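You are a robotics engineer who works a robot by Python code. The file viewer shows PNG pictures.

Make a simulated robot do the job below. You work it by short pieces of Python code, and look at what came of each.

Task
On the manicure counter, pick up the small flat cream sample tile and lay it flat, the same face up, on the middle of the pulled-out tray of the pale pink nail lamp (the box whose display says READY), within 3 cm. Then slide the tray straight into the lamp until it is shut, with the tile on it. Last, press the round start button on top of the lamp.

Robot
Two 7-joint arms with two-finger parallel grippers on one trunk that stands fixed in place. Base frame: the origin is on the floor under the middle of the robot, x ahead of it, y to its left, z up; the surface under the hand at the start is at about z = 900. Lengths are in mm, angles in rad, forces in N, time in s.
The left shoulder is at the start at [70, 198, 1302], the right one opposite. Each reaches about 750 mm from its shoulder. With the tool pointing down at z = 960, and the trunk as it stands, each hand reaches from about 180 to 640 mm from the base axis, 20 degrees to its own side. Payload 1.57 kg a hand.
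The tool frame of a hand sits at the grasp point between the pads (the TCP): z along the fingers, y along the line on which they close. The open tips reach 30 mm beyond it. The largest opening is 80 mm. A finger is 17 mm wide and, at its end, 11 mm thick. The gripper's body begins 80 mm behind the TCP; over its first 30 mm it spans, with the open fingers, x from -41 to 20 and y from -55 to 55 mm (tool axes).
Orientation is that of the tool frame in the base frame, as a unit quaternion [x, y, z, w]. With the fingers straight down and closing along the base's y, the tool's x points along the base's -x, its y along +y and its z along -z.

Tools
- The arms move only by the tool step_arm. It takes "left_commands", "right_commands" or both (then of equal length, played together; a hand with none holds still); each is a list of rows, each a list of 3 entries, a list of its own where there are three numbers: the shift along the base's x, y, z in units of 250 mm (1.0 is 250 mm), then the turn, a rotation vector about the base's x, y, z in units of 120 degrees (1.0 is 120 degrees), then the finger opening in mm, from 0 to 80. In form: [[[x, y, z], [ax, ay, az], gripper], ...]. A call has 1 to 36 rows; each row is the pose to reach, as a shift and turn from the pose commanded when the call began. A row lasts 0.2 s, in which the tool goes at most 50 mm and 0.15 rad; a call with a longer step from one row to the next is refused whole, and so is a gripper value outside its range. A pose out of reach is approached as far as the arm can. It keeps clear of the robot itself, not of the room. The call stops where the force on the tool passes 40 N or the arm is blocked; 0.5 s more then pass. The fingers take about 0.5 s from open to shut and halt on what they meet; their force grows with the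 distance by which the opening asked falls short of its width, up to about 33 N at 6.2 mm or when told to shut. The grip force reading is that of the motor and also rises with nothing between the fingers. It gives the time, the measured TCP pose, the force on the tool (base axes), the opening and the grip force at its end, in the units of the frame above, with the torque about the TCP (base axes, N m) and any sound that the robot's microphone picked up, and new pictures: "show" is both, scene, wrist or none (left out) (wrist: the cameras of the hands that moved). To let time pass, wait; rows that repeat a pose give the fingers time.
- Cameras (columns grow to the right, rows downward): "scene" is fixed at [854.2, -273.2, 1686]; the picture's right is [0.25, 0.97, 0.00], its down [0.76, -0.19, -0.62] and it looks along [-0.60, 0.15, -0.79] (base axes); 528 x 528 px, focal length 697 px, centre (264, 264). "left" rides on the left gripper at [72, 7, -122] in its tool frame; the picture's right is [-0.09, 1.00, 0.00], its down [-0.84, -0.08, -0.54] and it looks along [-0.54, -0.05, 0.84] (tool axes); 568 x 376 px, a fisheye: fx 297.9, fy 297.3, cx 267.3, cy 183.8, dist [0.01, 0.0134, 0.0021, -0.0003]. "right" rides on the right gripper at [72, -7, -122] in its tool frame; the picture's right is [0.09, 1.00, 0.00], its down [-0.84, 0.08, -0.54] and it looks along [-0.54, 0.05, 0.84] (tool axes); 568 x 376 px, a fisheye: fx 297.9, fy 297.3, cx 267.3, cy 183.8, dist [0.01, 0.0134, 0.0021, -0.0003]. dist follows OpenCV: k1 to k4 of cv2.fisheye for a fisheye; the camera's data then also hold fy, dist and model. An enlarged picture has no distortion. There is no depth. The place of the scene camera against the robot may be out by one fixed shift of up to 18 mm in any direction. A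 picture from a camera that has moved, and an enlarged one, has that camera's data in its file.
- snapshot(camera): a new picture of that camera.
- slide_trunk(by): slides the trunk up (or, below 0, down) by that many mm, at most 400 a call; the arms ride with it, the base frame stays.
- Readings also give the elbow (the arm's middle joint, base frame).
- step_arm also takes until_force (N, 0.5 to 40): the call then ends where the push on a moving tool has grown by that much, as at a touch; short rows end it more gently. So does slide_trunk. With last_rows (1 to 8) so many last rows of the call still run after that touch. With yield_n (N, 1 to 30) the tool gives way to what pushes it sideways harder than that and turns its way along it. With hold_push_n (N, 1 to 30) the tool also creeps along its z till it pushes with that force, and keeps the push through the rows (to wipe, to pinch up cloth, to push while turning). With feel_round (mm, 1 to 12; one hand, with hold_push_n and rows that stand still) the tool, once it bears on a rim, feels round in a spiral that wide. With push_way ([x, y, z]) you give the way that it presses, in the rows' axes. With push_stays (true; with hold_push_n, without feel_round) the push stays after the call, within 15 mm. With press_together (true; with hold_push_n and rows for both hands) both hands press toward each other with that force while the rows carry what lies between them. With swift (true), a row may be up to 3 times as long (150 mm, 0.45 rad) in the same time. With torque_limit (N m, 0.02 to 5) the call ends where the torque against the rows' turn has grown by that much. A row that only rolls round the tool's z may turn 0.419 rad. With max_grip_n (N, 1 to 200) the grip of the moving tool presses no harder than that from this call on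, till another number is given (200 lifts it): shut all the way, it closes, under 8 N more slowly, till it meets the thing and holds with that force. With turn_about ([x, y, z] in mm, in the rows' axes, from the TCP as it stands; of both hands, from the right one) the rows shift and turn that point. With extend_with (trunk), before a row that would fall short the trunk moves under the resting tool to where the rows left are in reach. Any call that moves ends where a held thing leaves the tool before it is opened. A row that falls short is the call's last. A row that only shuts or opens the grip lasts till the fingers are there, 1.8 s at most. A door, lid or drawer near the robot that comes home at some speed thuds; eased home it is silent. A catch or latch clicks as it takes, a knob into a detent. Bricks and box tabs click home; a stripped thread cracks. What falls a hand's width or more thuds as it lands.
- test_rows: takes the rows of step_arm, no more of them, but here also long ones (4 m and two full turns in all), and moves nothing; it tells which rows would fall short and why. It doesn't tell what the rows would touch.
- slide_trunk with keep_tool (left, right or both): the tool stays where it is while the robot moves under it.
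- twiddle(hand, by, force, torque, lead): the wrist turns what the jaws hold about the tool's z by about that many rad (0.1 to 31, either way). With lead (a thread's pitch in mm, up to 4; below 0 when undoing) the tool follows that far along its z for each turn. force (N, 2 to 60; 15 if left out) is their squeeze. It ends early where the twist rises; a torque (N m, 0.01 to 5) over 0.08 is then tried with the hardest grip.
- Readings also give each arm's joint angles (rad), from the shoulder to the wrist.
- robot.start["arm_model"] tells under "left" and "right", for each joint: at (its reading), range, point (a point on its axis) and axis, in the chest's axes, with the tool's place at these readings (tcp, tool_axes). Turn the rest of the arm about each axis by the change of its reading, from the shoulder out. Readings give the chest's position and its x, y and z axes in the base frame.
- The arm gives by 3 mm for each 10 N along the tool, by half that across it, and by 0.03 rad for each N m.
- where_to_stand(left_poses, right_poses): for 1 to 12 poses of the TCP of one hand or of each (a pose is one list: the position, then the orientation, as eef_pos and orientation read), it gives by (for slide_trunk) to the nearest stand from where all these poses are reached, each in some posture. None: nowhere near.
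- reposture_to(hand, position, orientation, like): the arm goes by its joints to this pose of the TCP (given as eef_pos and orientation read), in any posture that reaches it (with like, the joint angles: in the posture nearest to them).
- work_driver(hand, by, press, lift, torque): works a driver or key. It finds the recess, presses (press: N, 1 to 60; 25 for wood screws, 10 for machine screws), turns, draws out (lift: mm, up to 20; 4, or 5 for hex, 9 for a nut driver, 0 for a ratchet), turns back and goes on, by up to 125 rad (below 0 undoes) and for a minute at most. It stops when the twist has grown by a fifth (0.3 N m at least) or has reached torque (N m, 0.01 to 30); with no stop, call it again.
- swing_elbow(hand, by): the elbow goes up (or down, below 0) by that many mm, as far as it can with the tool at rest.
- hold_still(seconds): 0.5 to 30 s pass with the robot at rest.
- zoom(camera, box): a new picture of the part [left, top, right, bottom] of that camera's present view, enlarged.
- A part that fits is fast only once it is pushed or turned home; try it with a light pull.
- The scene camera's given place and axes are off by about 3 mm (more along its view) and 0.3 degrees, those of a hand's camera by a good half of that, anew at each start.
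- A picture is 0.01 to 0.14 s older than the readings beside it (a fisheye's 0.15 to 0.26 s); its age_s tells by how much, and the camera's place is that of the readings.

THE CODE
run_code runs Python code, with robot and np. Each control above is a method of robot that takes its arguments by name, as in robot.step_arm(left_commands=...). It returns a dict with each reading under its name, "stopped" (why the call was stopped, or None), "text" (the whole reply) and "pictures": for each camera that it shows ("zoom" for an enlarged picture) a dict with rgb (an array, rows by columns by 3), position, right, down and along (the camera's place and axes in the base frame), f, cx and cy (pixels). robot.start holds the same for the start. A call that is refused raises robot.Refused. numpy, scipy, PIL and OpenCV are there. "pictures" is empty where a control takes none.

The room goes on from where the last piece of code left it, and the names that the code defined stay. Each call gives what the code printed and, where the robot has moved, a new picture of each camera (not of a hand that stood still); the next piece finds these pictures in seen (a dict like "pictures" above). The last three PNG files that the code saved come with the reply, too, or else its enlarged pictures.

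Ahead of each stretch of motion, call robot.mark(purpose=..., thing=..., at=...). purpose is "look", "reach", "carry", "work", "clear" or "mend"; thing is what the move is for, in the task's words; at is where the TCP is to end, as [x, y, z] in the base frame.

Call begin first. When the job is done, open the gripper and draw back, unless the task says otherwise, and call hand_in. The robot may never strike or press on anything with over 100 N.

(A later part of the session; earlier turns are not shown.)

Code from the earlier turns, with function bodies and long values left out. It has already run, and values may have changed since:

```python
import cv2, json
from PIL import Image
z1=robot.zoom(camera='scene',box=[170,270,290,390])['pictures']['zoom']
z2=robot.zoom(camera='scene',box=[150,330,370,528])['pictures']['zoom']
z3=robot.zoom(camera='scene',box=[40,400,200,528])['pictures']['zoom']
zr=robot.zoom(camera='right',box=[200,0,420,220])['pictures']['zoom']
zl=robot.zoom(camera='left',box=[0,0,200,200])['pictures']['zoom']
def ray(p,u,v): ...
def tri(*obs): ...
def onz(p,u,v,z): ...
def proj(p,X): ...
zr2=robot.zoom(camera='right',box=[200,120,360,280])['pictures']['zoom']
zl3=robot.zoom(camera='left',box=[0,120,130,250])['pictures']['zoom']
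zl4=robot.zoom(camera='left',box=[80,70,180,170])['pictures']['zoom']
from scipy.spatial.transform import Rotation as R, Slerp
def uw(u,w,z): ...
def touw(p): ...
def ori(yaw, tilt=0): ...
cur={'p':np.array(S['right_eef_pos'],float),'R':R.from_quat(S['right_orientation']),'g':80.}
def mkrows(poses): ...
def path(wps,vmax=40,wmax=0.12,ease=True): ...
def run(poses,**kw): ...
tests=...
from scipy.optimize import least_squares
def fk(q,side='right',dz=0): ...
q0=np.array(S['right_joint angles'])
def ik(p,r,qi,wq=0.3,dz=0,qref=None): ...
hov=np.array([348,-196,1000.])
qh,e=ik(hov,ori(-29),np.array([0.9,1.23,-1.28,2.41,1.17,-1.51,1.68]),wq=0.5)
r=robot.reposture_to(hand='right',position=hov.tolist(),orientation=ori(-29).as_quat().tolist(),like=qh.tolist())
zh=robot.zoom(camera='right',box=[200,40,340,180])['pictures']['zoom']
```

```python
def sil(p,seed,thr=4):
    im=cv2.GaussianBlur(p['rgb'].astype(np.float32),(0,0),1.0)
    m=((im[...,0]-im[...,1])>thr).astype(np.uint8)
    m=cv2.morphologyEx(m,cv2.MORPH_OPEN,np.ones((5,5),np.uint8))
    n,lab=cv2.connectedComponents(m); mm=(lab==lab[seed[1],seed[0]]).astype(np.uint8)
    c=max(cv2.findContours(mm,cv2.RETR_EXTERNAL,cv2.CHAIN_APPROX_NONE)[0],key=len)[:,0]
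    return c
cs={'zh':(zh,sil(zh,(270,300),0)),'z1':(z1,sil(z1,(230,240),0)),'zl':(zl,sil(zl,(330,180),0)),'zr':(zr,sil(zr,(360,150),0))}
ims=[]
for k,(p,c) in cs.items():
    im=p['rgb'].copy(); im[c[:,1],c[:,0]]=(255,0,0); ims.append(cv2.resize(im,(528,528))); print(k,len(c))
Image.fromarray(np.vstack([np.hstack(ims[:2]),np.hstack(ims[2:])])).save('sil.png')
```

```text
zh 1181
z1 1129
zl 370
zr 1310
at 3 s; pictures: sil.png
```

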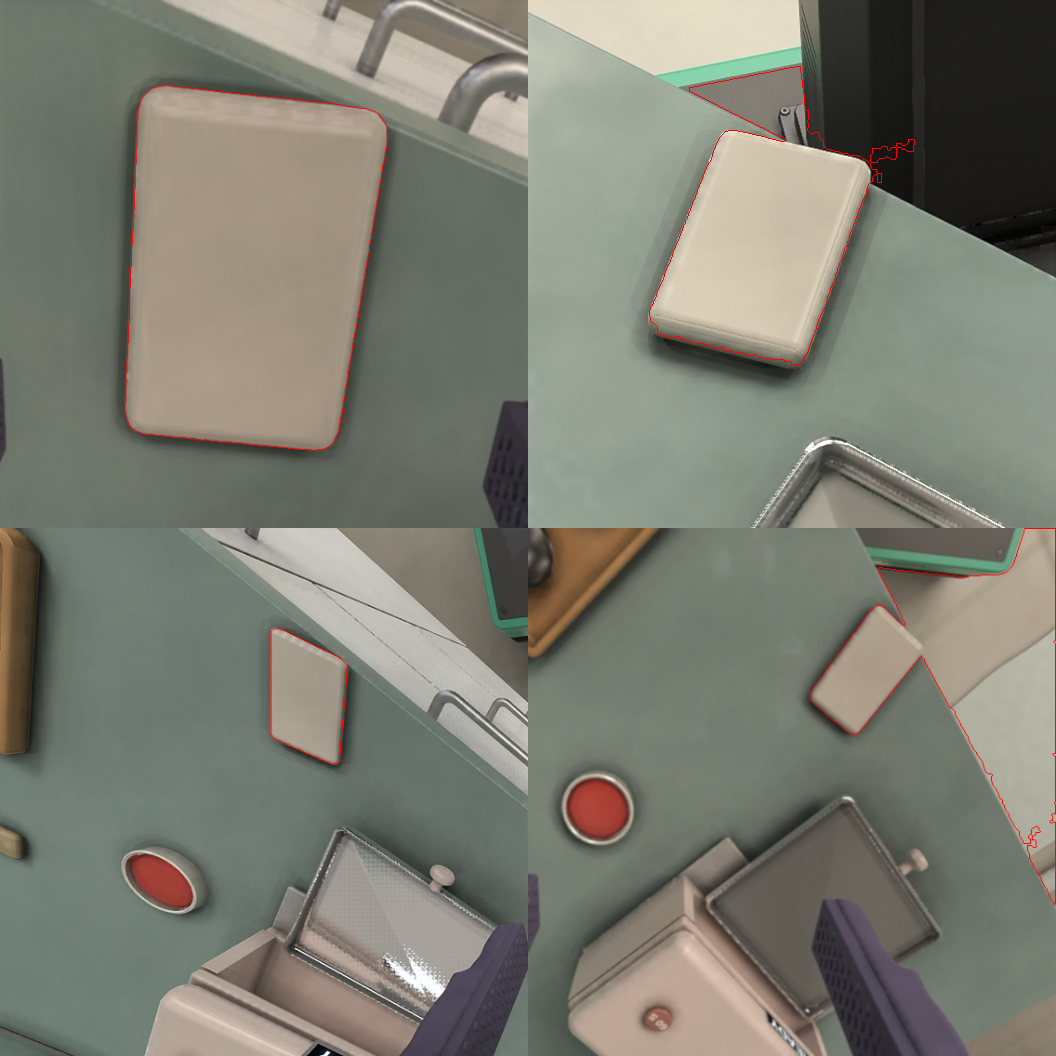

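```python
pts={}
c=cs['zh'][1]; pts['zh']=c[::12]
c=cs['z1'][1]; pts['z1']=c[((c[:,1]>190)&(c[:,0]<345))|((c[:,0]<250)&(c[:,1]>126))][::10]
c=cs['zl'][1]; pts['zl']=c[::5]
c=cs['zr'][1]; pts['zr']=c[(c[:,1]>82)&(c[:,1]<230)&((c[:,0]<385)|((c[:,1]>145)&(c[:,0]<422)))][::5]
def pert(p,dp,dr):
    # dp, dr in camera axes
    M=np.array([p['right'],p['down'],p['along']]).T
    M2=M@R.from_rotvec(dr).as_matrix(); q=dict(p); q['position']=p['position']+M@dp; q['right'],q['down'],q['along']=M2.T; return q
grp={'zh':0,'zr':0,'zl':1,'z1':2}
def sdist(p,uv,c,yaw,half,rad):
    d=((uv[:,0]-p['cx'])/p['f'])[:,None]*p['right']+((uv[:,1]-p['cy'])/p['f'])[:,None]*p['down']+p['along']; d/=np.linalg.norm(d,axis=1)[:,None]
    Rb=R.from_euler('z',yaw).as_matrix(); o=(p['position']-c)@Rb; d=d@Rb
    t0=-(d@o); ts=t0[:,None]+np.linspace(-50,50,401)[None]
    X=o+d[:,None,:]*ts[...,None]; q=np.abs(X)-(half-rad)
    sd=np.linalg.norm(np.maximum(q,0),axis=2)+np.minimum(q.max(2),0)-rad
    return sd.min(1)
def res(x):
    c=x[:3];yaw=x[3];half=x[4:7];rad=x[7];out=[]
    for k in pts:
        g=grp[k];p=pert(cs[k][0],x[8+6*g:11+6*g],x[11+6*g:14+6*g])
        out.append(sdist(p,pts[k].astype(float),c,yaw,half,rad)/1.0)
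    for g,(sp,sr) in enumerate([(1.5,.003),(1.5,.003),(9,.005)]):
        out+= [x[8+6*g:11+6*g]/sp,x[11+6*g:14+6*g]/sr]
    return np.concatenate(out)
x0=np.r_[348,-196,902,np.radians(-29),37,24,6,3,np.zeros(18)]
s=least_squares(res,x0,x_scale=np.r_[1,1,1,.01,1,1,1,1,[1,1,1,.002,.002,.002]*3],loss='soft_l1')
print(s.x[:3],np.degrees(s.x[3]),s.x[4:8]*2,np.std(s.fun)); print(s.x[8:].reshape(3,6)*[1,1,1,57,57,57])
print(np.sqrt(np.diag(np.linalg.inv(s.jac.T@s.jac)))[:8])
```

```text
[ 349.35 -195.35  902.73] -29.379775152171195 [253.96  72.79   0.12  13.92] 0.02965333998511947
[[-0.03 -0.05 -0.03  0.01 -0.   -0.  ]
 [ 0.02  0.04  0.03 -0.01  0.   -0.  ]
 [ 0.38  0.09 -0.35  0.01  0.01 -0.  ]]
Traceback (most recent call last):
  File "code12", line 30, in <module>
    print(np.sqrt(np.diag(np.linalg.inv(s.jac.T@s.jac)))[:8])
                          ~~~~~~~~~~~~~^^^^^^^^^^^^^^^
numpy.linalg.LinAlgError: Singular matrix
at 3 s; pictures: none, as the robot has not moved
```

```python
lo=np.r_[330,-210,890,-.7,33,21,4,2,-np.inf*np.ones(18)];hi=np.r_[360,-180,915,-.3,42,28,10,4,np.inf*np.ones(18)]
s=least_squares(res,x0,bounds=(lo,hi),x_scale=np.r_[1,1,1,.01,1,1,1,1,[1,1,1,.002,.002,.002]*3])
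print(s.x[:3],np.degrees(s.x[3]),s.x[4:8]*2,np.std(s.fun)); print(s.x[8:].reshape(3,6)*[1,1,1,57,57,57])
print(np.sqrt(np.diag(np.linalg.inv(s.jac.T@s.jac)))[:8])
camfit=s.x[8:].reshape(3,6).copy()
```

```text
[ 346.52 -194.82  903.12] -29.700645223308854 [75.55 50.25  8.    8.  ] 0.4347176494126185
[[ 1.07 -0.98  2.15  0.42  0.15 -0.07]
 [ 1.67  1.61 -1.54 -0.06 -0.01 -0.03]
 [ 6.25 -3.32 -6.75  0.02 -0.03 -0.05]]
[1.01 1.23 2.07 0.   0.28 0.2  0.62 0.8 ]
at 3 s; pictures: none, as the robot has not moved
```

```python
Rg=ori(-29.5)
robot.mark(purpose='reach',thing='cream sample tile',at=[347.5,-195.3,930])
r=run(path([(np.array([347.5,-195.3,937.]),Rg,66)],vmax=22))
r=run(path([(np.array([347.5,-195.3,929.5]),Rg,66)],vmax=3,ease=False),until_force=3)
print(r['text'])
zh2=robot.zoom(camera='right',box=[170,50,370,250])['pictures']['zoom']
zs2=robot.zoom(camera='scene',box=[160,250,290,380])['pictures']['zoom']
```

```text
stopped: None
{'clock': 4.6, 'right_eef_pos': [347.5, -194.9, 936.3], 'right_orientation': [0.252, 0.968, 0.0, -0.003], 'right_force': [1.2, -0.7, -1.1], 'right_ft_torque': [0.02, 0.03, 0.02], 'right_finger_gap': 66.2, 'right_finger_force': 0.1, 'right_joint angles': [0.766, 1.161, -1.356, 2.3, 0.984, -1.391, 1.669], 'right_elbow': [160.1, -417.4, 1214.3], "right joints allow a turn about the tool's z of": [1.396, -4.712]}
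stopped: stopped in row 3 (right hand): the force on the tool changed by as much as was asked; the commanded pose now lies on the row's line, as far along as the tool got
{'clock': 6.1, 'right_eef_pos': [347.4, -195.4, 929.8], 'right_orientation': [0.252, 0.968, 0.001, -0.002], 'right_force': [-0.8, 1.3, 1.6], 'right_ft_torque': [0.02, 0.01, 0.03], 'right_finger_gap': 66.2, 'right_finger_force': 0.1, 'right_joint angles': [0.754, 1.154, -1.363, 2.288, 0.967, -1.377, 1.669], 'right_elbow': [159.7, -418.4, 1214.2], "right joints allow a turn about the tool's z of": [1.396, -4.712]}
clock: 6.1
left_eef_pos: [448.4, 38.9, 1173.9]
left_orientation: [0.0, 1.0, 0.0, -0.002]
left_force: [-1.0, 0.0, 0.2]
left_ft_torque: [0.0, -0.02, -0.01]
left_finger_gap: 79.6
left_finger_force: 0.0
left_joint angles: [1.37, 0.405, -1.075, 1.824, 1.484, -2.016, 1.353]
left_elbow: [306.9, 274.5, 1265.5]
right_eef_pos: [347.4, -195.4, 929.8]
right_orientation: [0.252, 0.968, 0.001, -0.002]
right_force: [-0.8, 1.3, 1.6]
right_ft_torque: [0.02, 0.01, 0.03]
right_finger_gap: 66.2
right_finger_force: 0.1
right_joint angles: [0.754, 1.154, -1.363, 2.288, 0.967, -1.377, 1.669]
right_elbow: [159.7, -418.4, 1214.2]
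right joints allow a turn about the tool's z of: [1.396, -4.712]
trunk travel left (down, up): [-873.0, 67.0]
chest position: [4.0, -1.0, 1299.2]
chest axes: [[1.0, 0.0, -0.0026], [0.0, 1.0, 0.0008], [0.0026, -0.0008, 1.0]]
stopped in row 3 (right hand): the force on the tool changed by as much as was asked; the commanded pose now lies on the row's line, as far along as the tool got
at 6 s; pictures: scene, right, 020_zoom.png, 021_zoom.png
```

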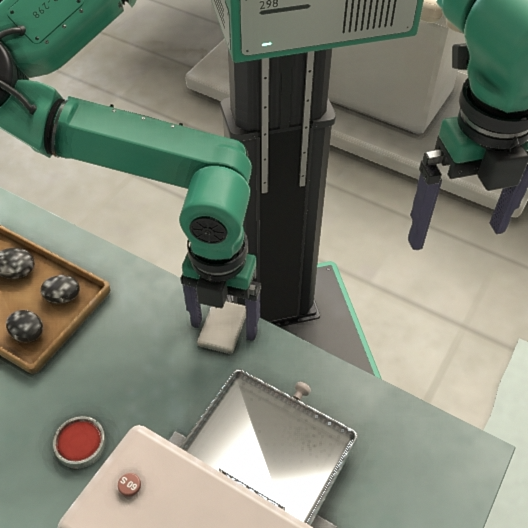

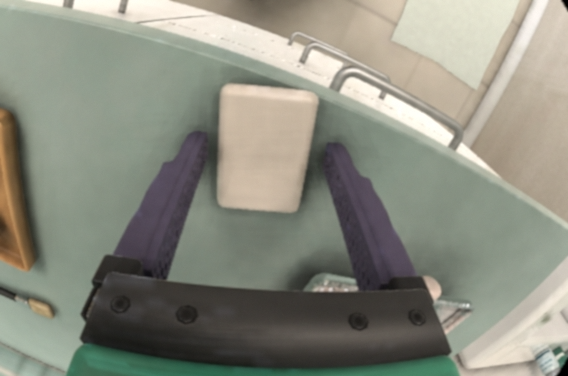

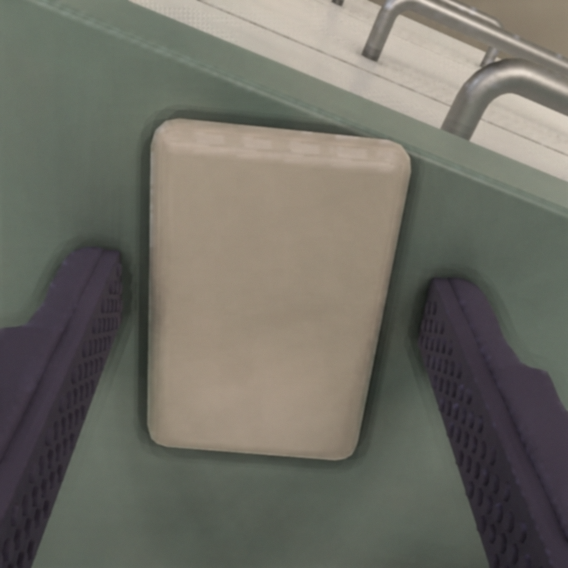

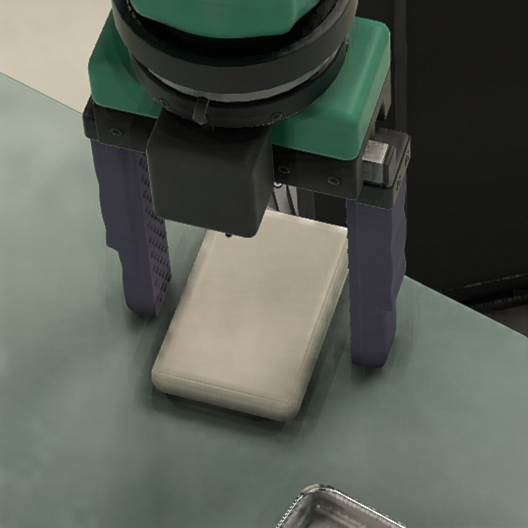

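```python
pg=np.array([346.9,-196.3,931.0])
r=run([(pg,Rg,60),(pg,Rg,0)],max_grip_n=18)
zh3=robot.zoom(camera='right',box=[170,50,370,250])['pictures']['zoom']
```

```text
stopped: None
{'clock': 7.4, 'right_eef_pos': [348.2, -196.7, 931.5], 'right_orientation': [0.256, 0.967, 0.001, 0.0], 'right_force': [0.6, -0.3, 0.4], 'right_ft_torque': [-0.01, 0.02, -0.02], 'right_finger_gap': 49.3, 'right_finger_force': 15.7, 'right_joint angles': [0.752, 1.164, -1.36, 2.293, 0.967, -1.374, 1.674], 'right_elbow': [158.7, -419.0, 1213.9], "right joints allow a turn about the tool's z of": [1.396, -4.712]}
at 7 s; pictures: scene, right, 024_zoom.png
```

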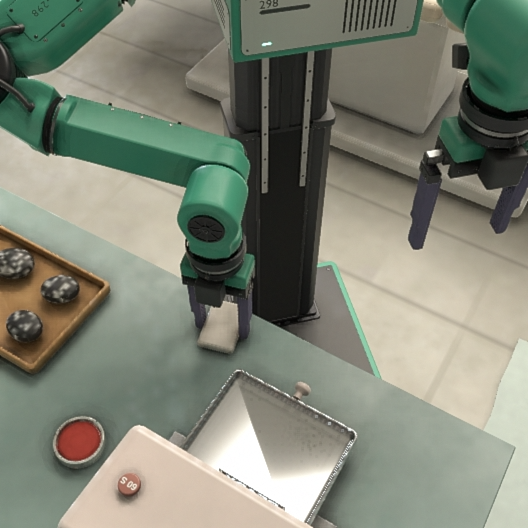

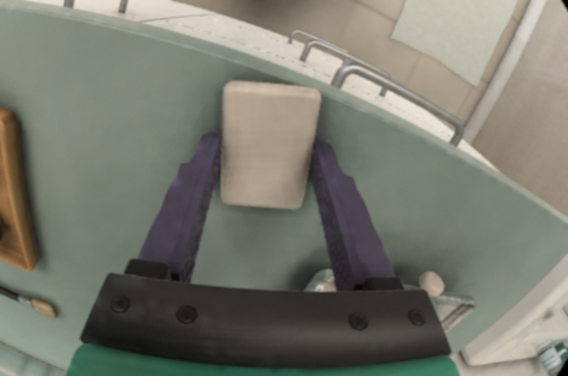

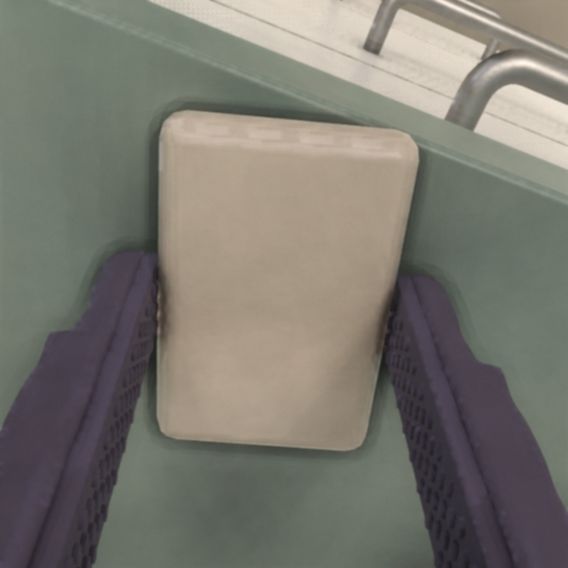

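```python
cur['p']=np.array(r['right_eef_pos'],float)*0.5+cur['p']*0.5
Rt=ori(-45)
robot.mark(purpose='carry',thing='cream sample tile',at=uw(517,253,953).round(1).tolist())
ps=path([(pg+[4,0,40],Rg,0),(pg+[55,2,68],ori(-34),0),(uw(490,228,998),ori(-43),0),(uw(516,253,982),Rt,0)],vmax=28)
print(len(ps),robot.test_rows(right_commands=mkrows(ps))['text'])
r=run(ps)
zh4=robot.zoom(camera='right',box=[110,0,430,320])['pictures']['zoom']
zs4=robot.zoom(camera='scene',box=[150,330,370,528])['pictures']['zoom']
```

```text
11 every row is in reach
stopped: None
{'clock': 10.2, 'right_eef_pos': [543.6, -184.3, 982.9], 'right_orientation': [0.385, 0.923, -0.002, 0.003], 'right_force': [0.2, -0.3, -0.5], 'right_ft_torque': [0.04, 0.0, -0.03], 'right_finger_gap': 49.3, 'right_finger_force': 16.5, 'right_joint angles': [1.107, 0.59, -1.239, 1.396, 1.176, -1.559, 1.534], 'right_elbow': [273.3, -316.1, 1209.7], "right joints allow a turn about the tool's z of": [1.571, -4.538]}
at 10 s; pictures: scene, right, 028_zoom.png, 029_zoom.png
```

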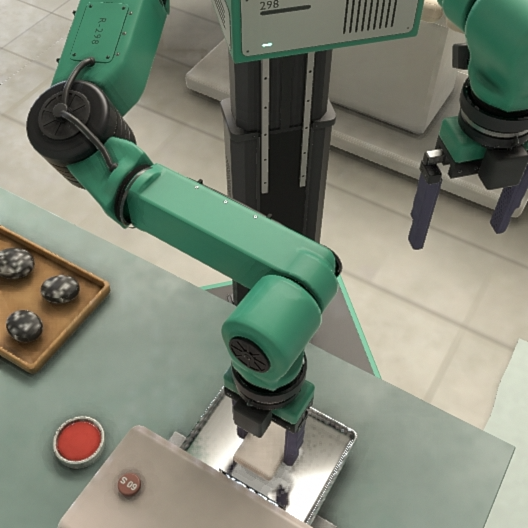

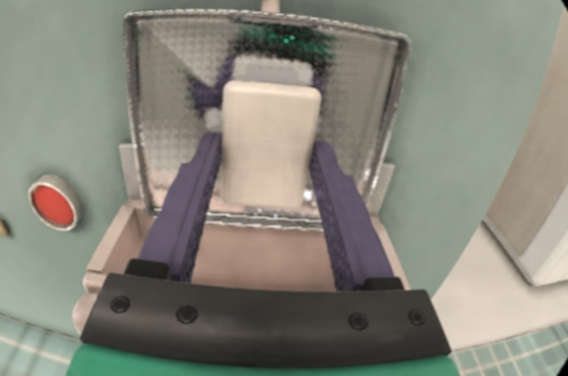

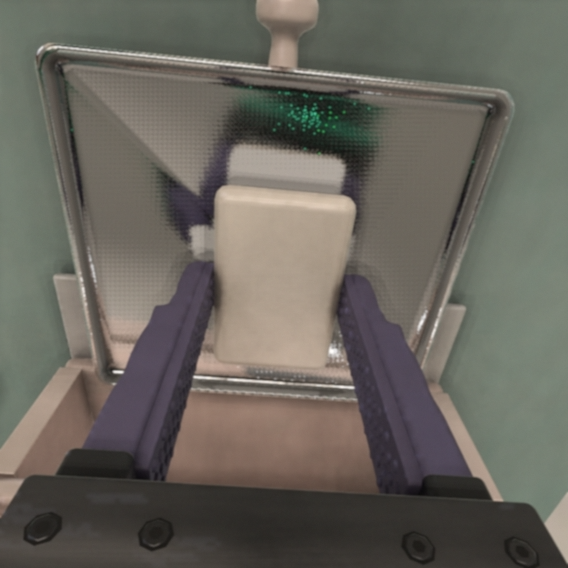

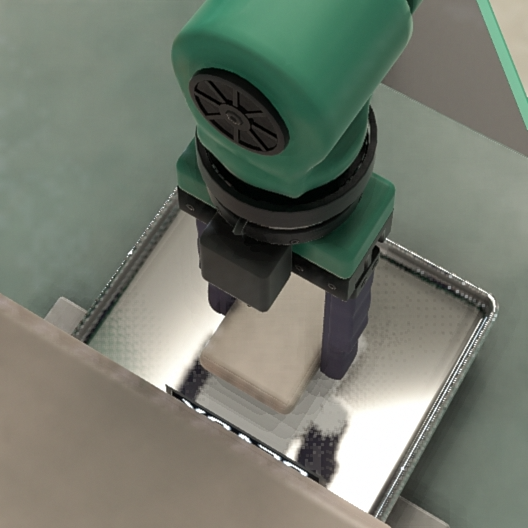

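```python
for k,o in {'FL':[(zh4,42,47),(zr,344,291),(zl,366,324)],'FR':[(zh4,511,94),(zr,443,437)],'BL':[(zh4,100,379),(zr2,283,91),(zl3,343,203)],'knobroot':[(zh4,284,62),(zr,403,368),(zl4,388,302)],'knob':[(zh4,287,8),(zr,420,356),(zl4,411,263)],
 'floorFL':[(zh4,66,68),(zl4,130,146),(z2,214,168)],'floorFR':[(zh4,489,107),(z2,479,313)]}.items():
    X,e=tri(*o); print(k,touw(X),e)
for z in (928,931,934): print(z,[touw(onz(zh4,*uv,z)) for uv in [(42,47),(511,94),(100,379),(284,62),(287,8),(250,392)]])
print('tcp',touw(r['right_eef_pos']))
```

```text
FL [444.78 170.06 933.04] [1.1, 2.7, 2.1]
FR [445.01 334.12 930.81] [1.0, 1.0]
BL [587.7  169.22 932.82] [2.2, 2.3, 3.4]
knobroot [441.09 251.82 933.99] [0.9, 2.4, 2.2]
knob [426.13 251.58 933.27] [1.2, 2.5, 2.3]
floorFL [451.32 169.64 918.96] [1.0, 0.7, 0.6]
floorFR [452.32 326.42 925.34] [4.7, 4.7]
928 [array([444.43, 166.55, 928.  ]), array([444.05, 335.22, 928.  ]), array([593.88, 164.74, 928.  ]), array([441.48, 251.05, 928.  ]), array([426.36, 250.62, 928.  ]), array([596.23, 246.69, 928.  ])]
931 [array([444.39, 167.96, 931.  ]), array([444.03, 333.74, 931.  ]), array([591.3 , 166.17, 931.  ]), array([441.5 , 251.01, 931.  ]), array([426.64, 250.59, 931.  ]), array([593.6 , 246.73, 931.  ])]
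934 [array([444.36, 169.36, 934.  ]), array([444.  , 332.26, 934.  ]), array([588.71, 167.6 , 934.  ]), array([441.52, 250.97, 934.  ]), array([426.91, 250.56, 934.  ]), array([590.98, 246.76, 934.  ])]
tcp [514.7  254.06 982.9 ]
at 10 s; pictures: none, as the robot has not moved
```

```python
robot.mark(purpose='carry',thing='cream sample tile',at=uw(517.5,250.7,952).round(1).tolist())
r=run(path([(uw(517.5,250.7,962),Rt,0)],vmax=12))
r=run(path([(uw(517.5,250.7,945),Rt,0)],vmax=2.5,ease=False),until_force=3)
print(touw(r['right_eef_pos']))
zh5=robot.zoom(camera='right',box=[110,0,430,320])['pictures']['zoom']
zs5=robot.zoom(camera='scene',box=[200,400,320,520])['pictures']['zoom']
```

```text
stopped: None
{'clock': 11.0, 'right_eef_pos': [543.4, -187.7, 962.9], 'right_orientation': [0.384, 0.923, -0.001, 0.003], 'right_force': [-0.5, 0.3, -0.7], 'right_ft_torque': [-0.01, 0.0, 0.0], 'right_finger_gap': 49.3, 'right_finger_force': 16.1, 'right_joint angles': [1.075, 0.579, -1.251, 1.361, 1.155, -1.513, 1.518], 'right_elbow': [269.5, -311.6, 1197.7], "right joints allow a turn about the tool's z of": [1.571, -4.538]}
stopped: stopped in row 3 (right hand): the force on the tool changed by as much as was asked; the commanded pose now lies on the row's line, as far along as the tool got
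{'clock': 12.1, 'right_eef_pos': [542.0, -187.7, 960.1], 'right_orientation': [0.384, 0.923, -0.001, 0.003], 'right_force': [-0.4, 0.6, 0.3], 'right_ft_torque': [0.03, 0.02, 0.0], 'right_finger_gap': 49.3, 'right_finger_force': 16.3, 'right_joint angles': [1.07, 0.576, -1.251, 1.354, 1.154, -1.508, 1.513], 'right_elbow': [272.3, -310.6, 1198.9], "right joints allow a turn about the tool's z of": [1.571, -4.538]}
[515.98 250.53 960.1 ]
at 12 s; pictures: scene, right, 033_zoom.png, 034_zoom.png
```

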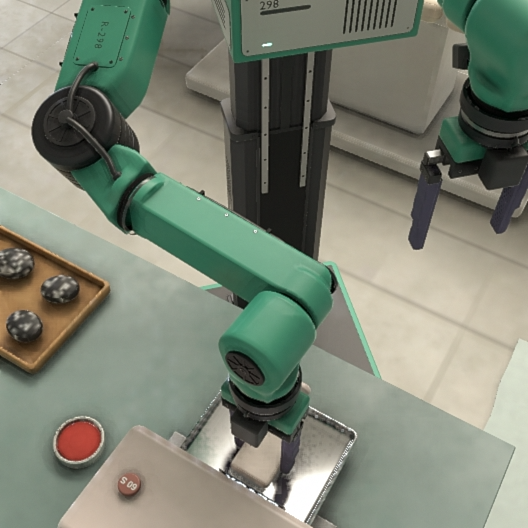

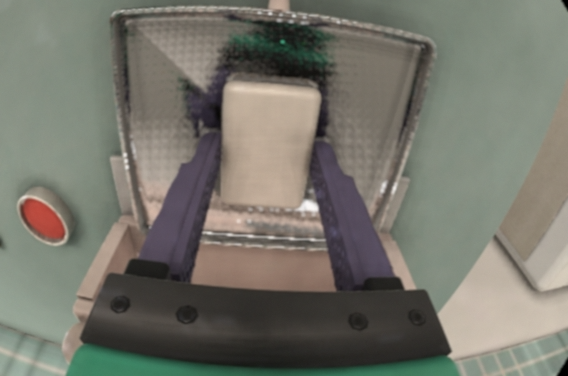

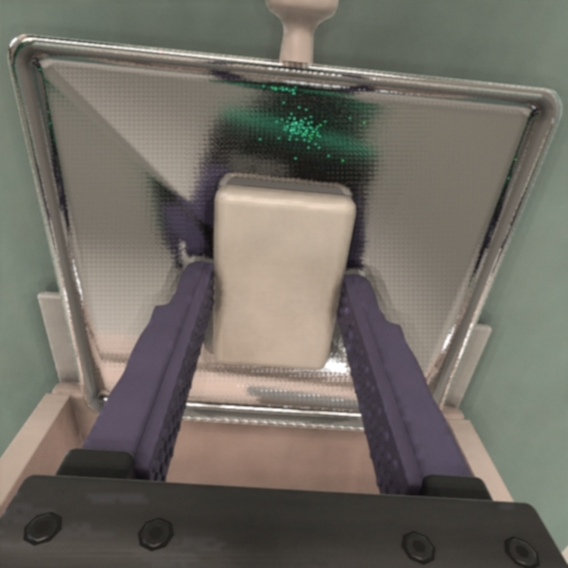

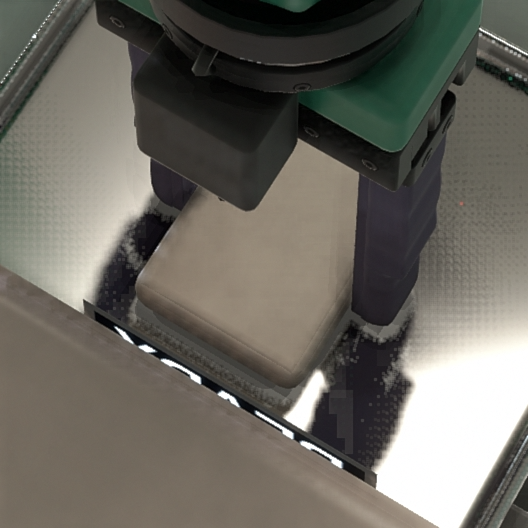

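```python
zh6=robot.zoom(camera='right',box=[235,60,305,130])['pictures']['zoom']
def toolray(p,u,v,Rq):
    o,d=ray(p,u,v); d=Rq.inv().apply(d); return d[:2]/d[2]
Rq=R.from_quat(r['right_orientation'])
for n,(p,u,v) in {'real bottom':(zh5,285,189),'real top':(zh5,285,207),'mirror now':(zh5,285,177),'mirror before':(zh4,287,149),'mirror before2':(zh4,287,183),'far':(zh5,272,365)}.items():
    print(n,toolray(p,u,v,Rq)*1000)
```

```text
real bottom [-235.08   37.86]
real top [-276.76   41.94]
mirror now [-208.34   35.24]
mirror before [-149.     35.46]
mirror before2 [-221.66   42.87]
far [-751.14   48.99]
at 12 s; pictures: 036_zoom.png
```

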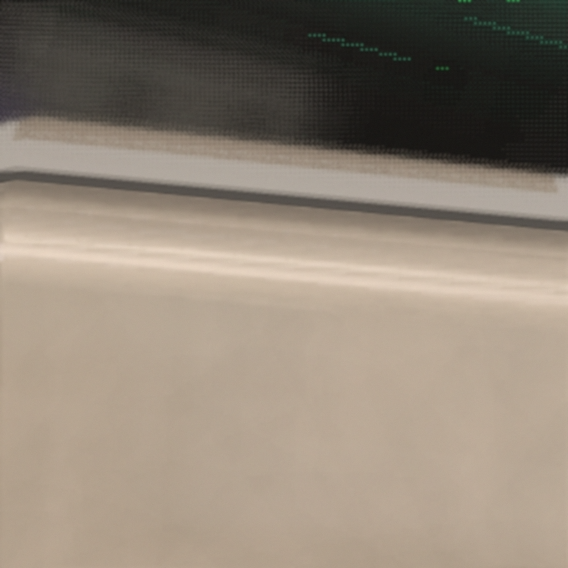

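```python
cur['p']=uw(517.5,250.7,960.0); cur['R']=Rt
r=run(path([(uw(517.5,250.7,948),Rt,0)],vmax=1.5,ease=False),until_force=4)
print(touw(r['right_eef_pos']))
zh7=robot.zoom(camera='right',box=[110,0,430,320])['pictures']['zoom']
```

```text
stopped: stopped in row 3 (right hand): the force on the tool changed by as much as was asked; the commanded pose now lies on the row's line, as far along as the tool got
{'clock': 13.2, 'right_eef_pos': [544.0, -187.2, 959.7], 'right_orientation': [0.384, 0.923, -0.001, 0.003], 'right_force': [0.3, -0.1, 0.0], 'right_ft_torque': [0.01, 0.0, -0.03], 'right_finger_gap': 49.3, 'right_finger_force': 15.8, 'right_joint angles': [1.07, 0.574, -1.25, 1.351, 1.152, -1.508, 1.511], 'right_elbow': [272.3, -310.6, 1198.9], "right joints allow a turn about the tool's z of": [1.571, -4.538]}
[517.04 252.3  959.7 ]
at 13 s; pictures: scene, 038_zoom.png
```

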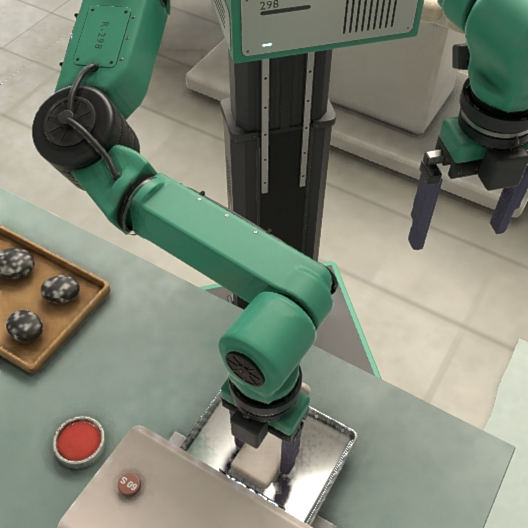

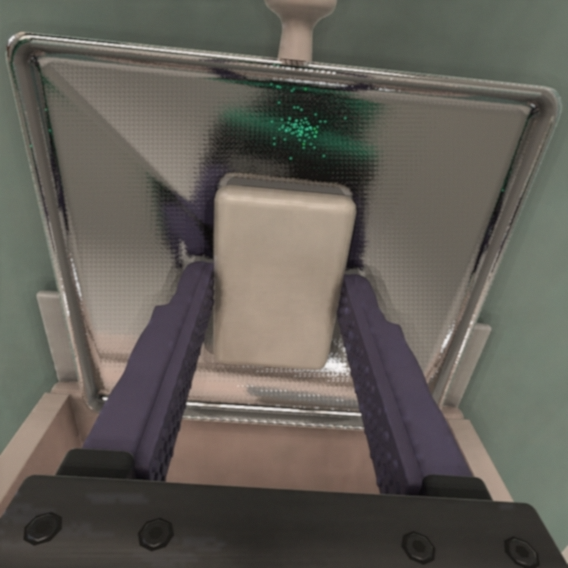

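```python
p0=np.array([543.6,-187.6,959.8]); cur.update(p=p0.copy(),R=Rt,g=49.3)
robot.mark(purpose='clear',thing='cream sample tile',at=(p0+[0,0,35]).round(1).tolist())
r=run([(p0,Rt,64),(p0+[0,0,6],Rt,64),(p0+[0,0,20],Rt,64),(uw(512,251,994),Rt,64)])
robot.mark(purpose='reach',thing='tray of the nail lamp',at=uw(398,251,957).round(1).tolist())
ps=path([(uw(480,251,1005),Rt,45),(uw(420,251,1000),Rt,5),(uw(399,251,982),Rt,0),(uw(398,251,957),Rt,0)],vmax=28)
t=robot.test_rows(right_commands=mkrows(ps))['text']; print(len(ps),t)
if 'every row' in t:
    r=run(ps,max_grip_n=20)
    print(touw(r['right_eef_pos']))
    zh8=robot.zoom(camera='right',box=[150,40,390,280])['pictures']['zoom']
    zs8=robot.zoom(camera='scene',box=[200,330,380,510])['pictures']['zoom']
    zl8=robot.zoom(camera='left',box=[90,50,210,170])['pictures']['zoom']
```

```text
stopped: None
{'clock': 14.6, 'right_eef_pos': [537.6, -184.8, 994.2], 'right_orientation': [0.384, 0.923, 0.0, 0.003], 'right_force': [-0.2, -0.8, 0.0], 'right_ft_torque': [0.03, 0.0, -0.01], 'right_finger_gap': 64.2, 'right_finger_force': 0.1, 'right_joint angles': [1.101, 0.613, -1.21, 1.45, 1.176, -1.593, 1.553], 'right_elbow': [268.9, -320.2, 1207.7], "right joints allow a turn about the tool's z of": [2.094, -4.538]}
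7 every row is in reach
stopped: None
{'clock': 16.9, 'right_eef_pos': [458.4, -104.6, 957.3], 'right_orientation': [0.387, 0.922, -0.001, 0.003], 'right_force': [-0.4, 0.5, 0.3], 'right_ft_torque': [0.0, -0.01, 0.01], 'right_finger_gap': 4.2, 'right_finger_force': 0.0, 'right_joint angles': [0.955, 0.62, -1.295, 1.799, 1.059, -1.58, 1.901], 'right_elbow': [252.0, -321.9, 1179.3], "right joints allow a turn about the tool's z of": [1.745, -4.887]}
[398.1  250.17 957.3 ]
at 17 s; pictures: scene, right, 043_zoom.png, 044_zoom.png, 045_zoom.png
```

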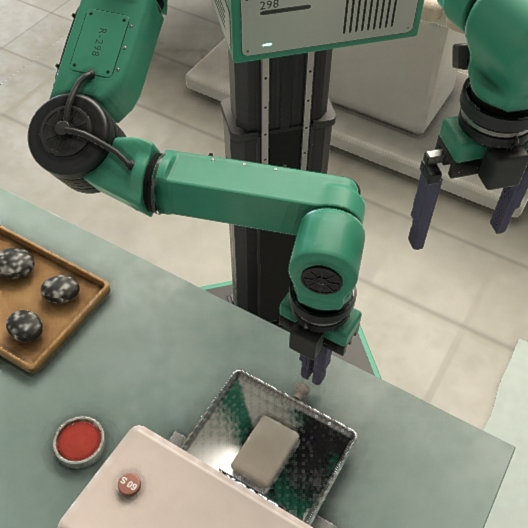

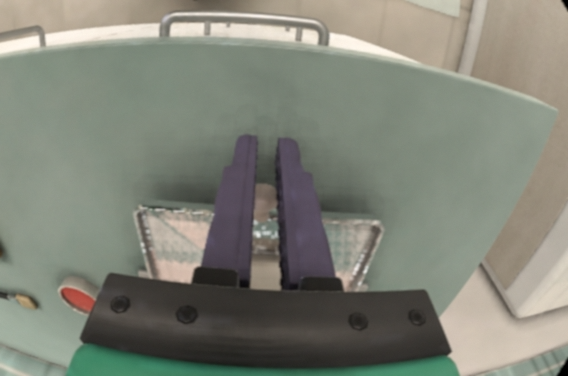

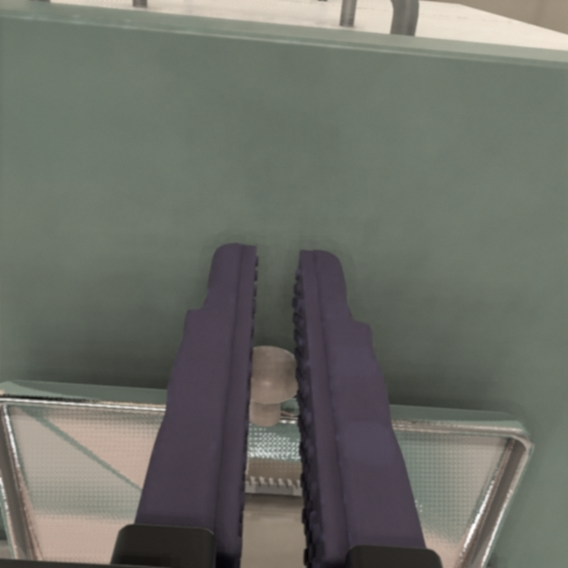

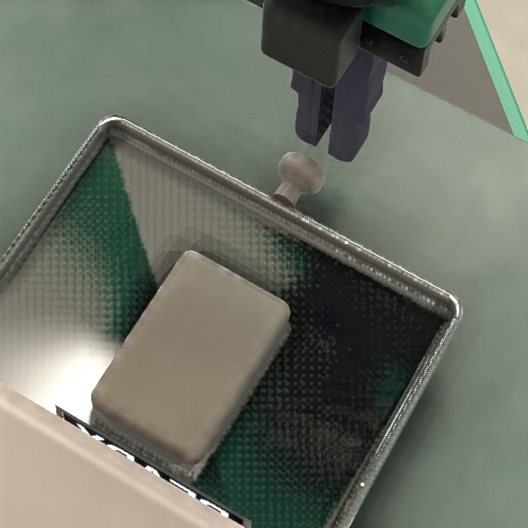

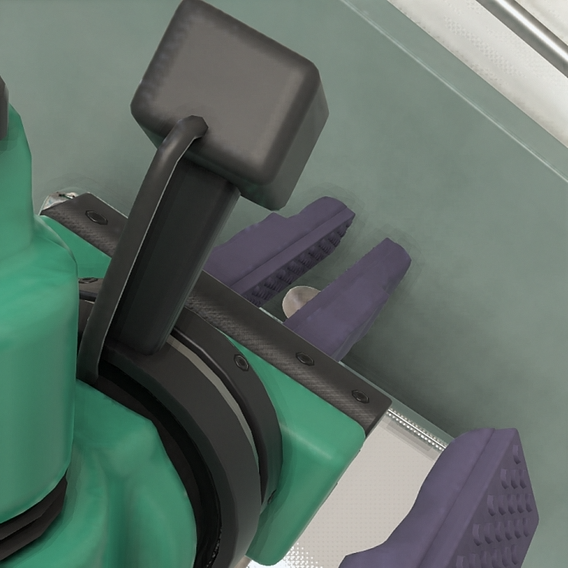

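```python
X,e=tri((zh4,287,8),(zh8,272,373)); print('knob',touw(X),e)
X,e=tri((zs8,301,172),(zh8,272,373),(zh4,287,8)); print('knob',touw(X),e)
tc=np.mean([onz(zs8,*uv,937) for uv in [(188,249),(293,305),(195,466),(90,402)]],axis=0); print('tile',touw(tc))
print('tray front',touw(onz(zs8,108,115,935)),touw(onz(zs8,463,308,935)))
print(robot.snapshot(camera='right').get('right_finger_gap'))
def pushpose(u,tilt,z=937,w=250.7):
    Rr=ori(-45,tilt); return (uw(u,w,z)-Rr.apply([-8.5,0,20]),Rr,0)
us=[411,416,421,427,435,445,457,470,483,496,509,521,532,541,547]
pp=[pushpose(u,14*np.clip((u-430)/100,0,1)) for u in us]
print(robot.test_rows(right_commands=mkrows(pp+[pushpose(580,14)]))['text'])
```

```text
knob [427.08 251.05 936.19] [0.5, 0.5]
knob [429.1  249.93 932.79] [3.2, 1.8, 2.4]
tile [522.85 249.9  937.  ]
tray front [450.34 166.15 935.  ] [452.04 331.06 935.  ]
None
every row is in reach
at 17 s; pictures: scene
```

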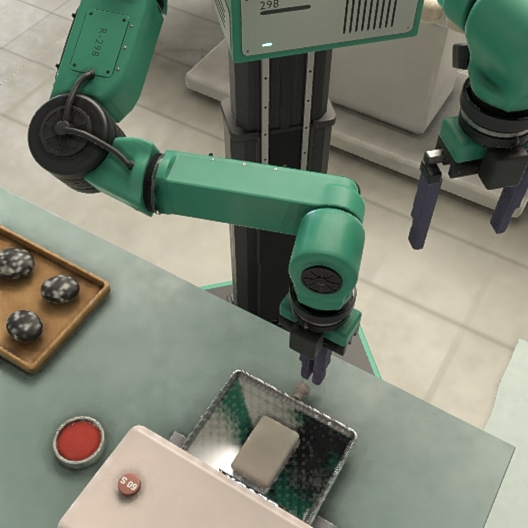

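```python
us=[411,416,420,425,432,441,452,464,476,488,499,508,515]
pp=[pushpose(u,14*np.clip((u-425)/90,0,1)) for u in us]
robot.mark(purpose='work',thing='tray of the nail lamp',at=pushpose(545,14)[0].round(1).tolist())
r=run(pp)
print(r['text'][-300:]); print(touw(r['right_eef_pos']), touw(r['right_force']))
zh9=robot.zoom(camera='right',box=[110,60,430,320])['pictures']['zoom']
zs9=robot.zoom(camera='scene',box=[160,368,320,528])['pictures']['zoom']
zl9=robot.zoom(camera='left',box=[10,90,190,270])['pictures']['zoom']
```

```text
stopped: None
{'clock': 19.9, 'right_eef_pos': [530.7, -178.0, 953.5], 'right_orientation': [0.383, 0.916, -0.049, 0.113], 'right_force': [0.7, 0.0, -0.9], 'right_ft_torque': [-0.01, 0.01, 0.0], 'right_finger_gap': 0.1, 'right_finger_force': 17.3, 'right_joint angles': [1.012, 0.618, -1.347, 1.578, 0.874, -1.506, 1.747], 'right_elbow': [258.7, -321.2, 1188.2], "right joints allow a turn about the tool's z of": [1.92, -4.887]}
18, -1.347, 1.578, 0.874, -1.506, 1.747]
right_elbow: [258.7, -321.2, 1188.2]
right joints allow a turn about the tool's z of: [1.92, -4.887]
trunk travel left (down, up): [-873.0, 67.0]
chest position: [4.3, -0.7, 1298.9]
chest axes: [[1.0, 0.0, -0.0031], [0.0, 1.0, 0.0004], [0.0031, -0.0004, 1.0]]
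[501.13 249.4  953.5 ] [ 0.49  0.49 -0.9 ]
at 20 s; pictures: scene, right, 051_zoom.png, 052_zoom.png, 053_zoom.png
```

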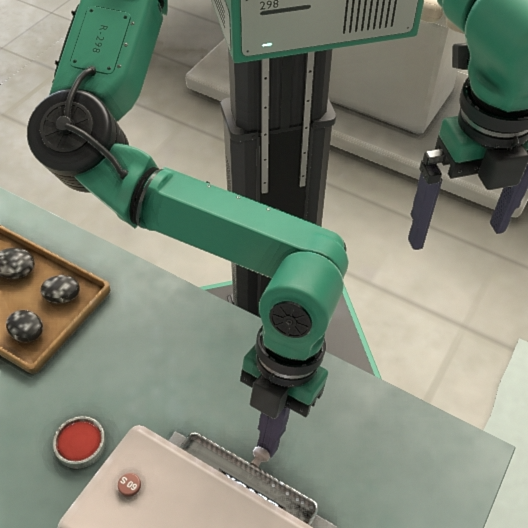

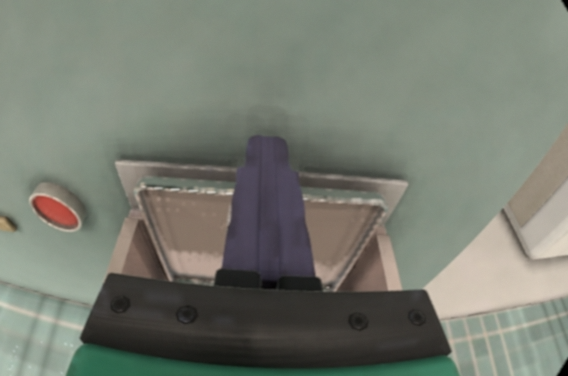

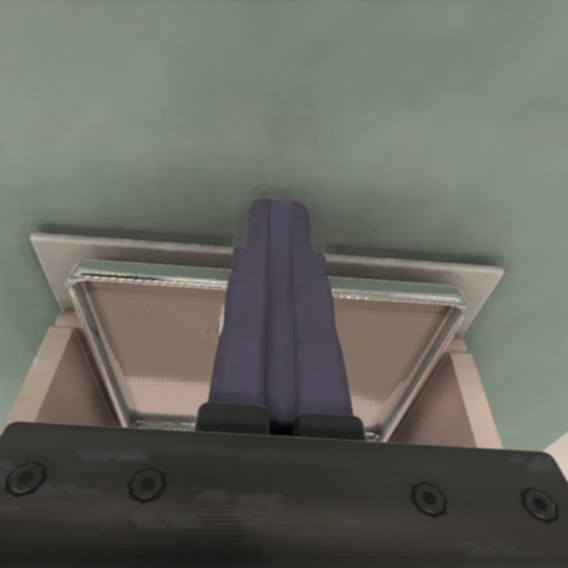

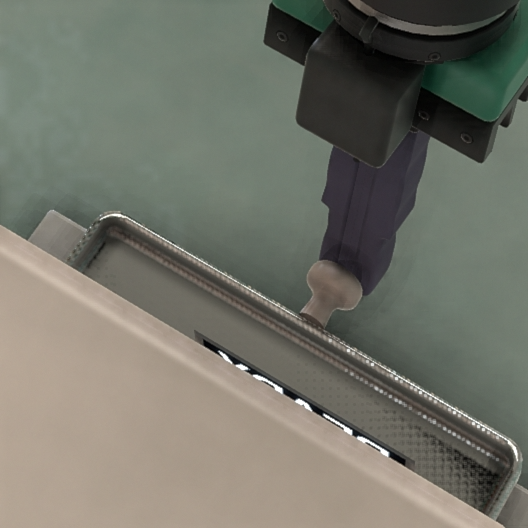

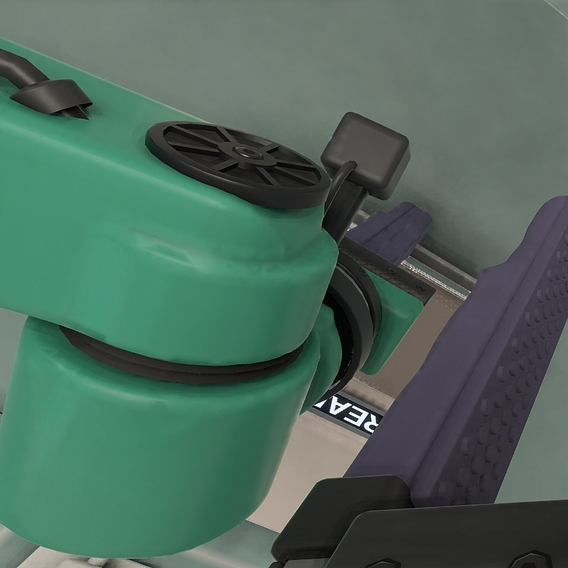

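```python
pp=[pushpose(u,14) for u in np.r_[np.arange(518,533,3),np.arange(535,580,2)]]
r=run(pp,until_force=5)
print(r['text'][-400:]); print(touw(r['right_eef_pos']), touw(r['right_force']))
zh10=robot.zoom(camera='right',box=[110,60,430,320])['pictures']['zoom']
zs10=robot.zoom(camera='scene',box=[100,368,320,528])['pictures']['zoom']
```

```text
stopped: stopped in row 7 (right hand): the force on the tool changed by as much as was asked; the commanded pose now lies on the row's line, as far along as the tool got
{'clock': 21.8, 'right_eef_pos': [542.2, -189.1, 953.2], 'right_orientation': [0.383, 0.916, -0.049, 0.113], 'right_force': [-1.2, -0.2, 0.1], 'right_ft_torque': [-0.04, 0.01, -0.02], 'right_finger_gap': 0.1, 'right_finger_force': 17.3, 'right_joint angles': [1.021, 0.609, -1.337, 1.525, 0.881, -1.489, 1.705], 'right_elbow': [260.3, -319.1, 1188.7], "right joints allow a turn about the tool's z of": [2.094, -4.887]}
, 1188.7]
right joints allow a turn about the tool's z of: [2.094, -4.887]
trunk travel left (down, up): [-873.0, 67.0]
chest position: [4.4, -1.7, 1299.7]
chest axes: [[1.0, -0.0002, -0.0036], [0.0002, 1.0, 0.001], [0.0036, -0.001, 1.0]]
stopped in row 7 (right hand): the force on the tool changed by as much as was asked; the commanded pose now lies on the row's line, as far along as the tool got
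[517.11 249.68 953.2 ] [-0.71 -0.99  0.1 ]
at 22 s; pictures: scene, right, 056_zoom.png, 057_zoom.png
```

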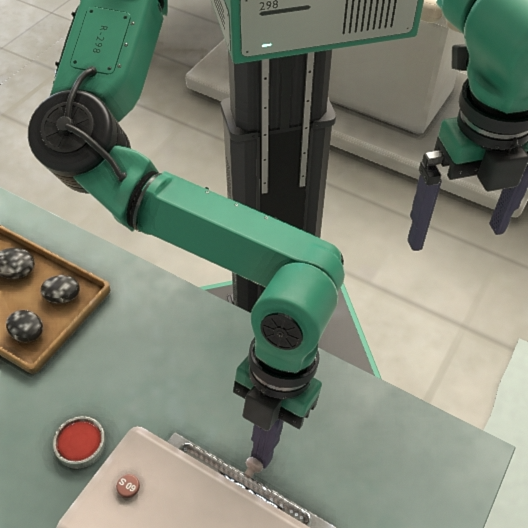

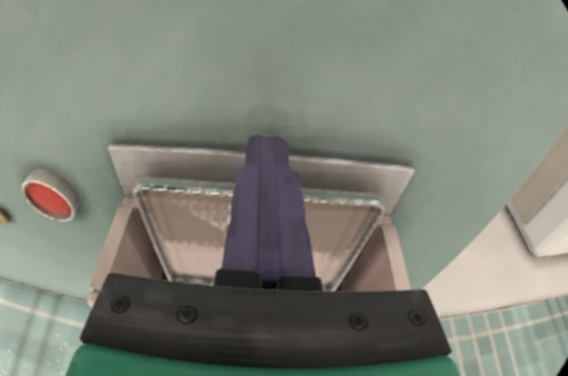

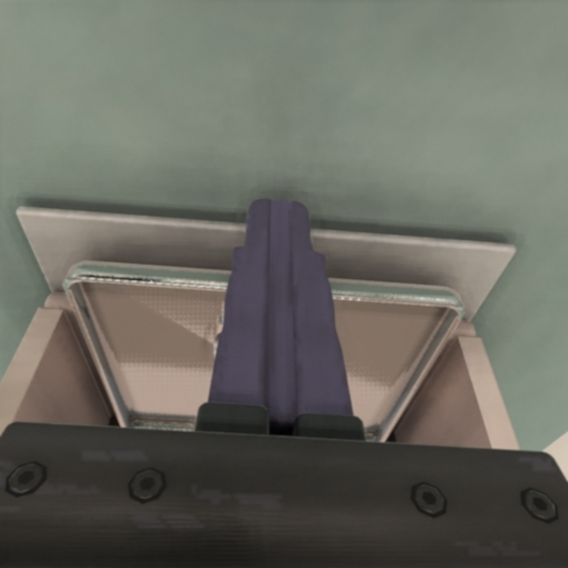

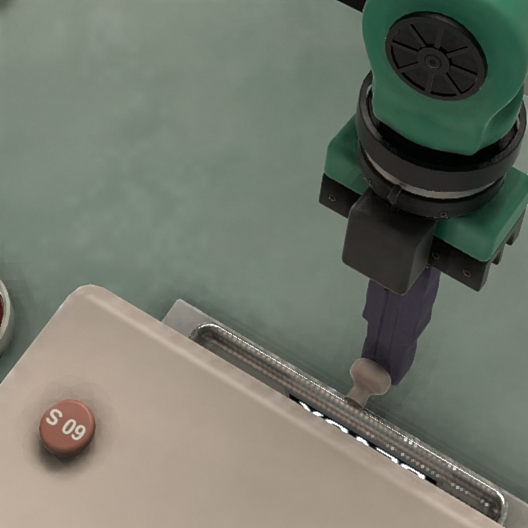

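```python
z3b=robot.zoom(camera='scene',box=[40,400,200,528])['pictures']['zoom']
z2b=robot.zoom(camera='scene',box=[150,330,370,528])['pictures']['zoom']
def match(a,b,u,v,h=22,s=25):
    A=cv2.cvtColor(a['rgb'],cv2.COLOR_RGB2GRAY);B=cv2.cvtColor(b['rgb'],cv2.COLOR_RGB2GRAY)
    T=A[v-h:v+h,u-h:u+h]; m=cv2.matchTemplate(B[v-h-s:v+h+s,u-h-s:u+h+s],T,cv2.TM_CCOEFF_NORMED); j,i=np.unravel_index(m.argmax(),m.shape); return u+i-s,v+j-s,m.max()
for n,(u,v,z) in {'btn':(294,382,1040),'corner':(322,200,1030),'apron':(448,215,906),'dish':(129,170,905)}.items():
    u2,v2,sc=match(z3,z3b,u,v); print(n,touw(onz(z3b,u2,v2,z))-touw(onz(z3,u,v,z)),round(sc,2))
print(r['text'])
zhb=robot.zoom(camera='right',box=[100,150,240,290])['pictures']['zoom']
zhc=robot.zoom(camera='right',box=[290,160,430,300])['pictures']['zoom']
Image.fromarray(np.hstack([z2['rgb'],z2b['rgb']])).save('cmp.png')
Image.fromarray(np.hstack([zhb['rgb'],zhc['rgb']])).save('cmp2.png')
```

```text
btn [ 1.74 -0.09  0.  ] 0.97
corner [ 1.67 -0.26  0.  ] 0.97
apron [ 1.5  -0.26  0.  ] 0.95
dish [0. 0. 0.] 1.0
clock: 21.8
left_eef_pos: [448.7, 39.1, 1173.5]
left_orientation: [0.001, 1.0, 0.0, -0.002]
left_force: [0.2, -0.1, -0.2]
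left_ft_torque: [-0.03, -0.02, 0.01]
left_finger_gap: 79.6
left_finger_force: 0.0
left_joint angles: [1.372, 0.405, -1.073, 1.826, 1.485, -2.018, 1.354]
left_elbow: [307.1, 271.0, 1267.2]
right_eef_pos: [542.2, -189.1, 953.2]
right_orientation: [0.383, 0.916, -0.049, 0.113]
right_force: [-1.2, -0.2, 0.1]
right_ft_torque: [-0.04, 0.01, -0.02]
right_finger_gap: 0.1
right_finger_force: 17.3
right_joint angles: [1.021, 0.609, -1.337, 1.525, 0.881, -1.489, 1.705]
right_elbow: [260.3, -319.1, 1188.7]
right joints allow a turn about the tool's z of: [2.094, -4.887]
trunk travel left (down, up): [-873.0, 67.0]
chest position: [4.4, -1.7, 1299.7]
chest axes: [[1.0, -0.0002, -0.0036], [0.0002, 1.0, 0.001], [0.0036, -0.001, 1.0]]
stopped in row 7 (right hand): the force on the tool changed by as much as was asked; the commanded pose now lies on the row's line, as far along as the tool got
at 22 s; pictures: cmp.png, cmp2.png
```

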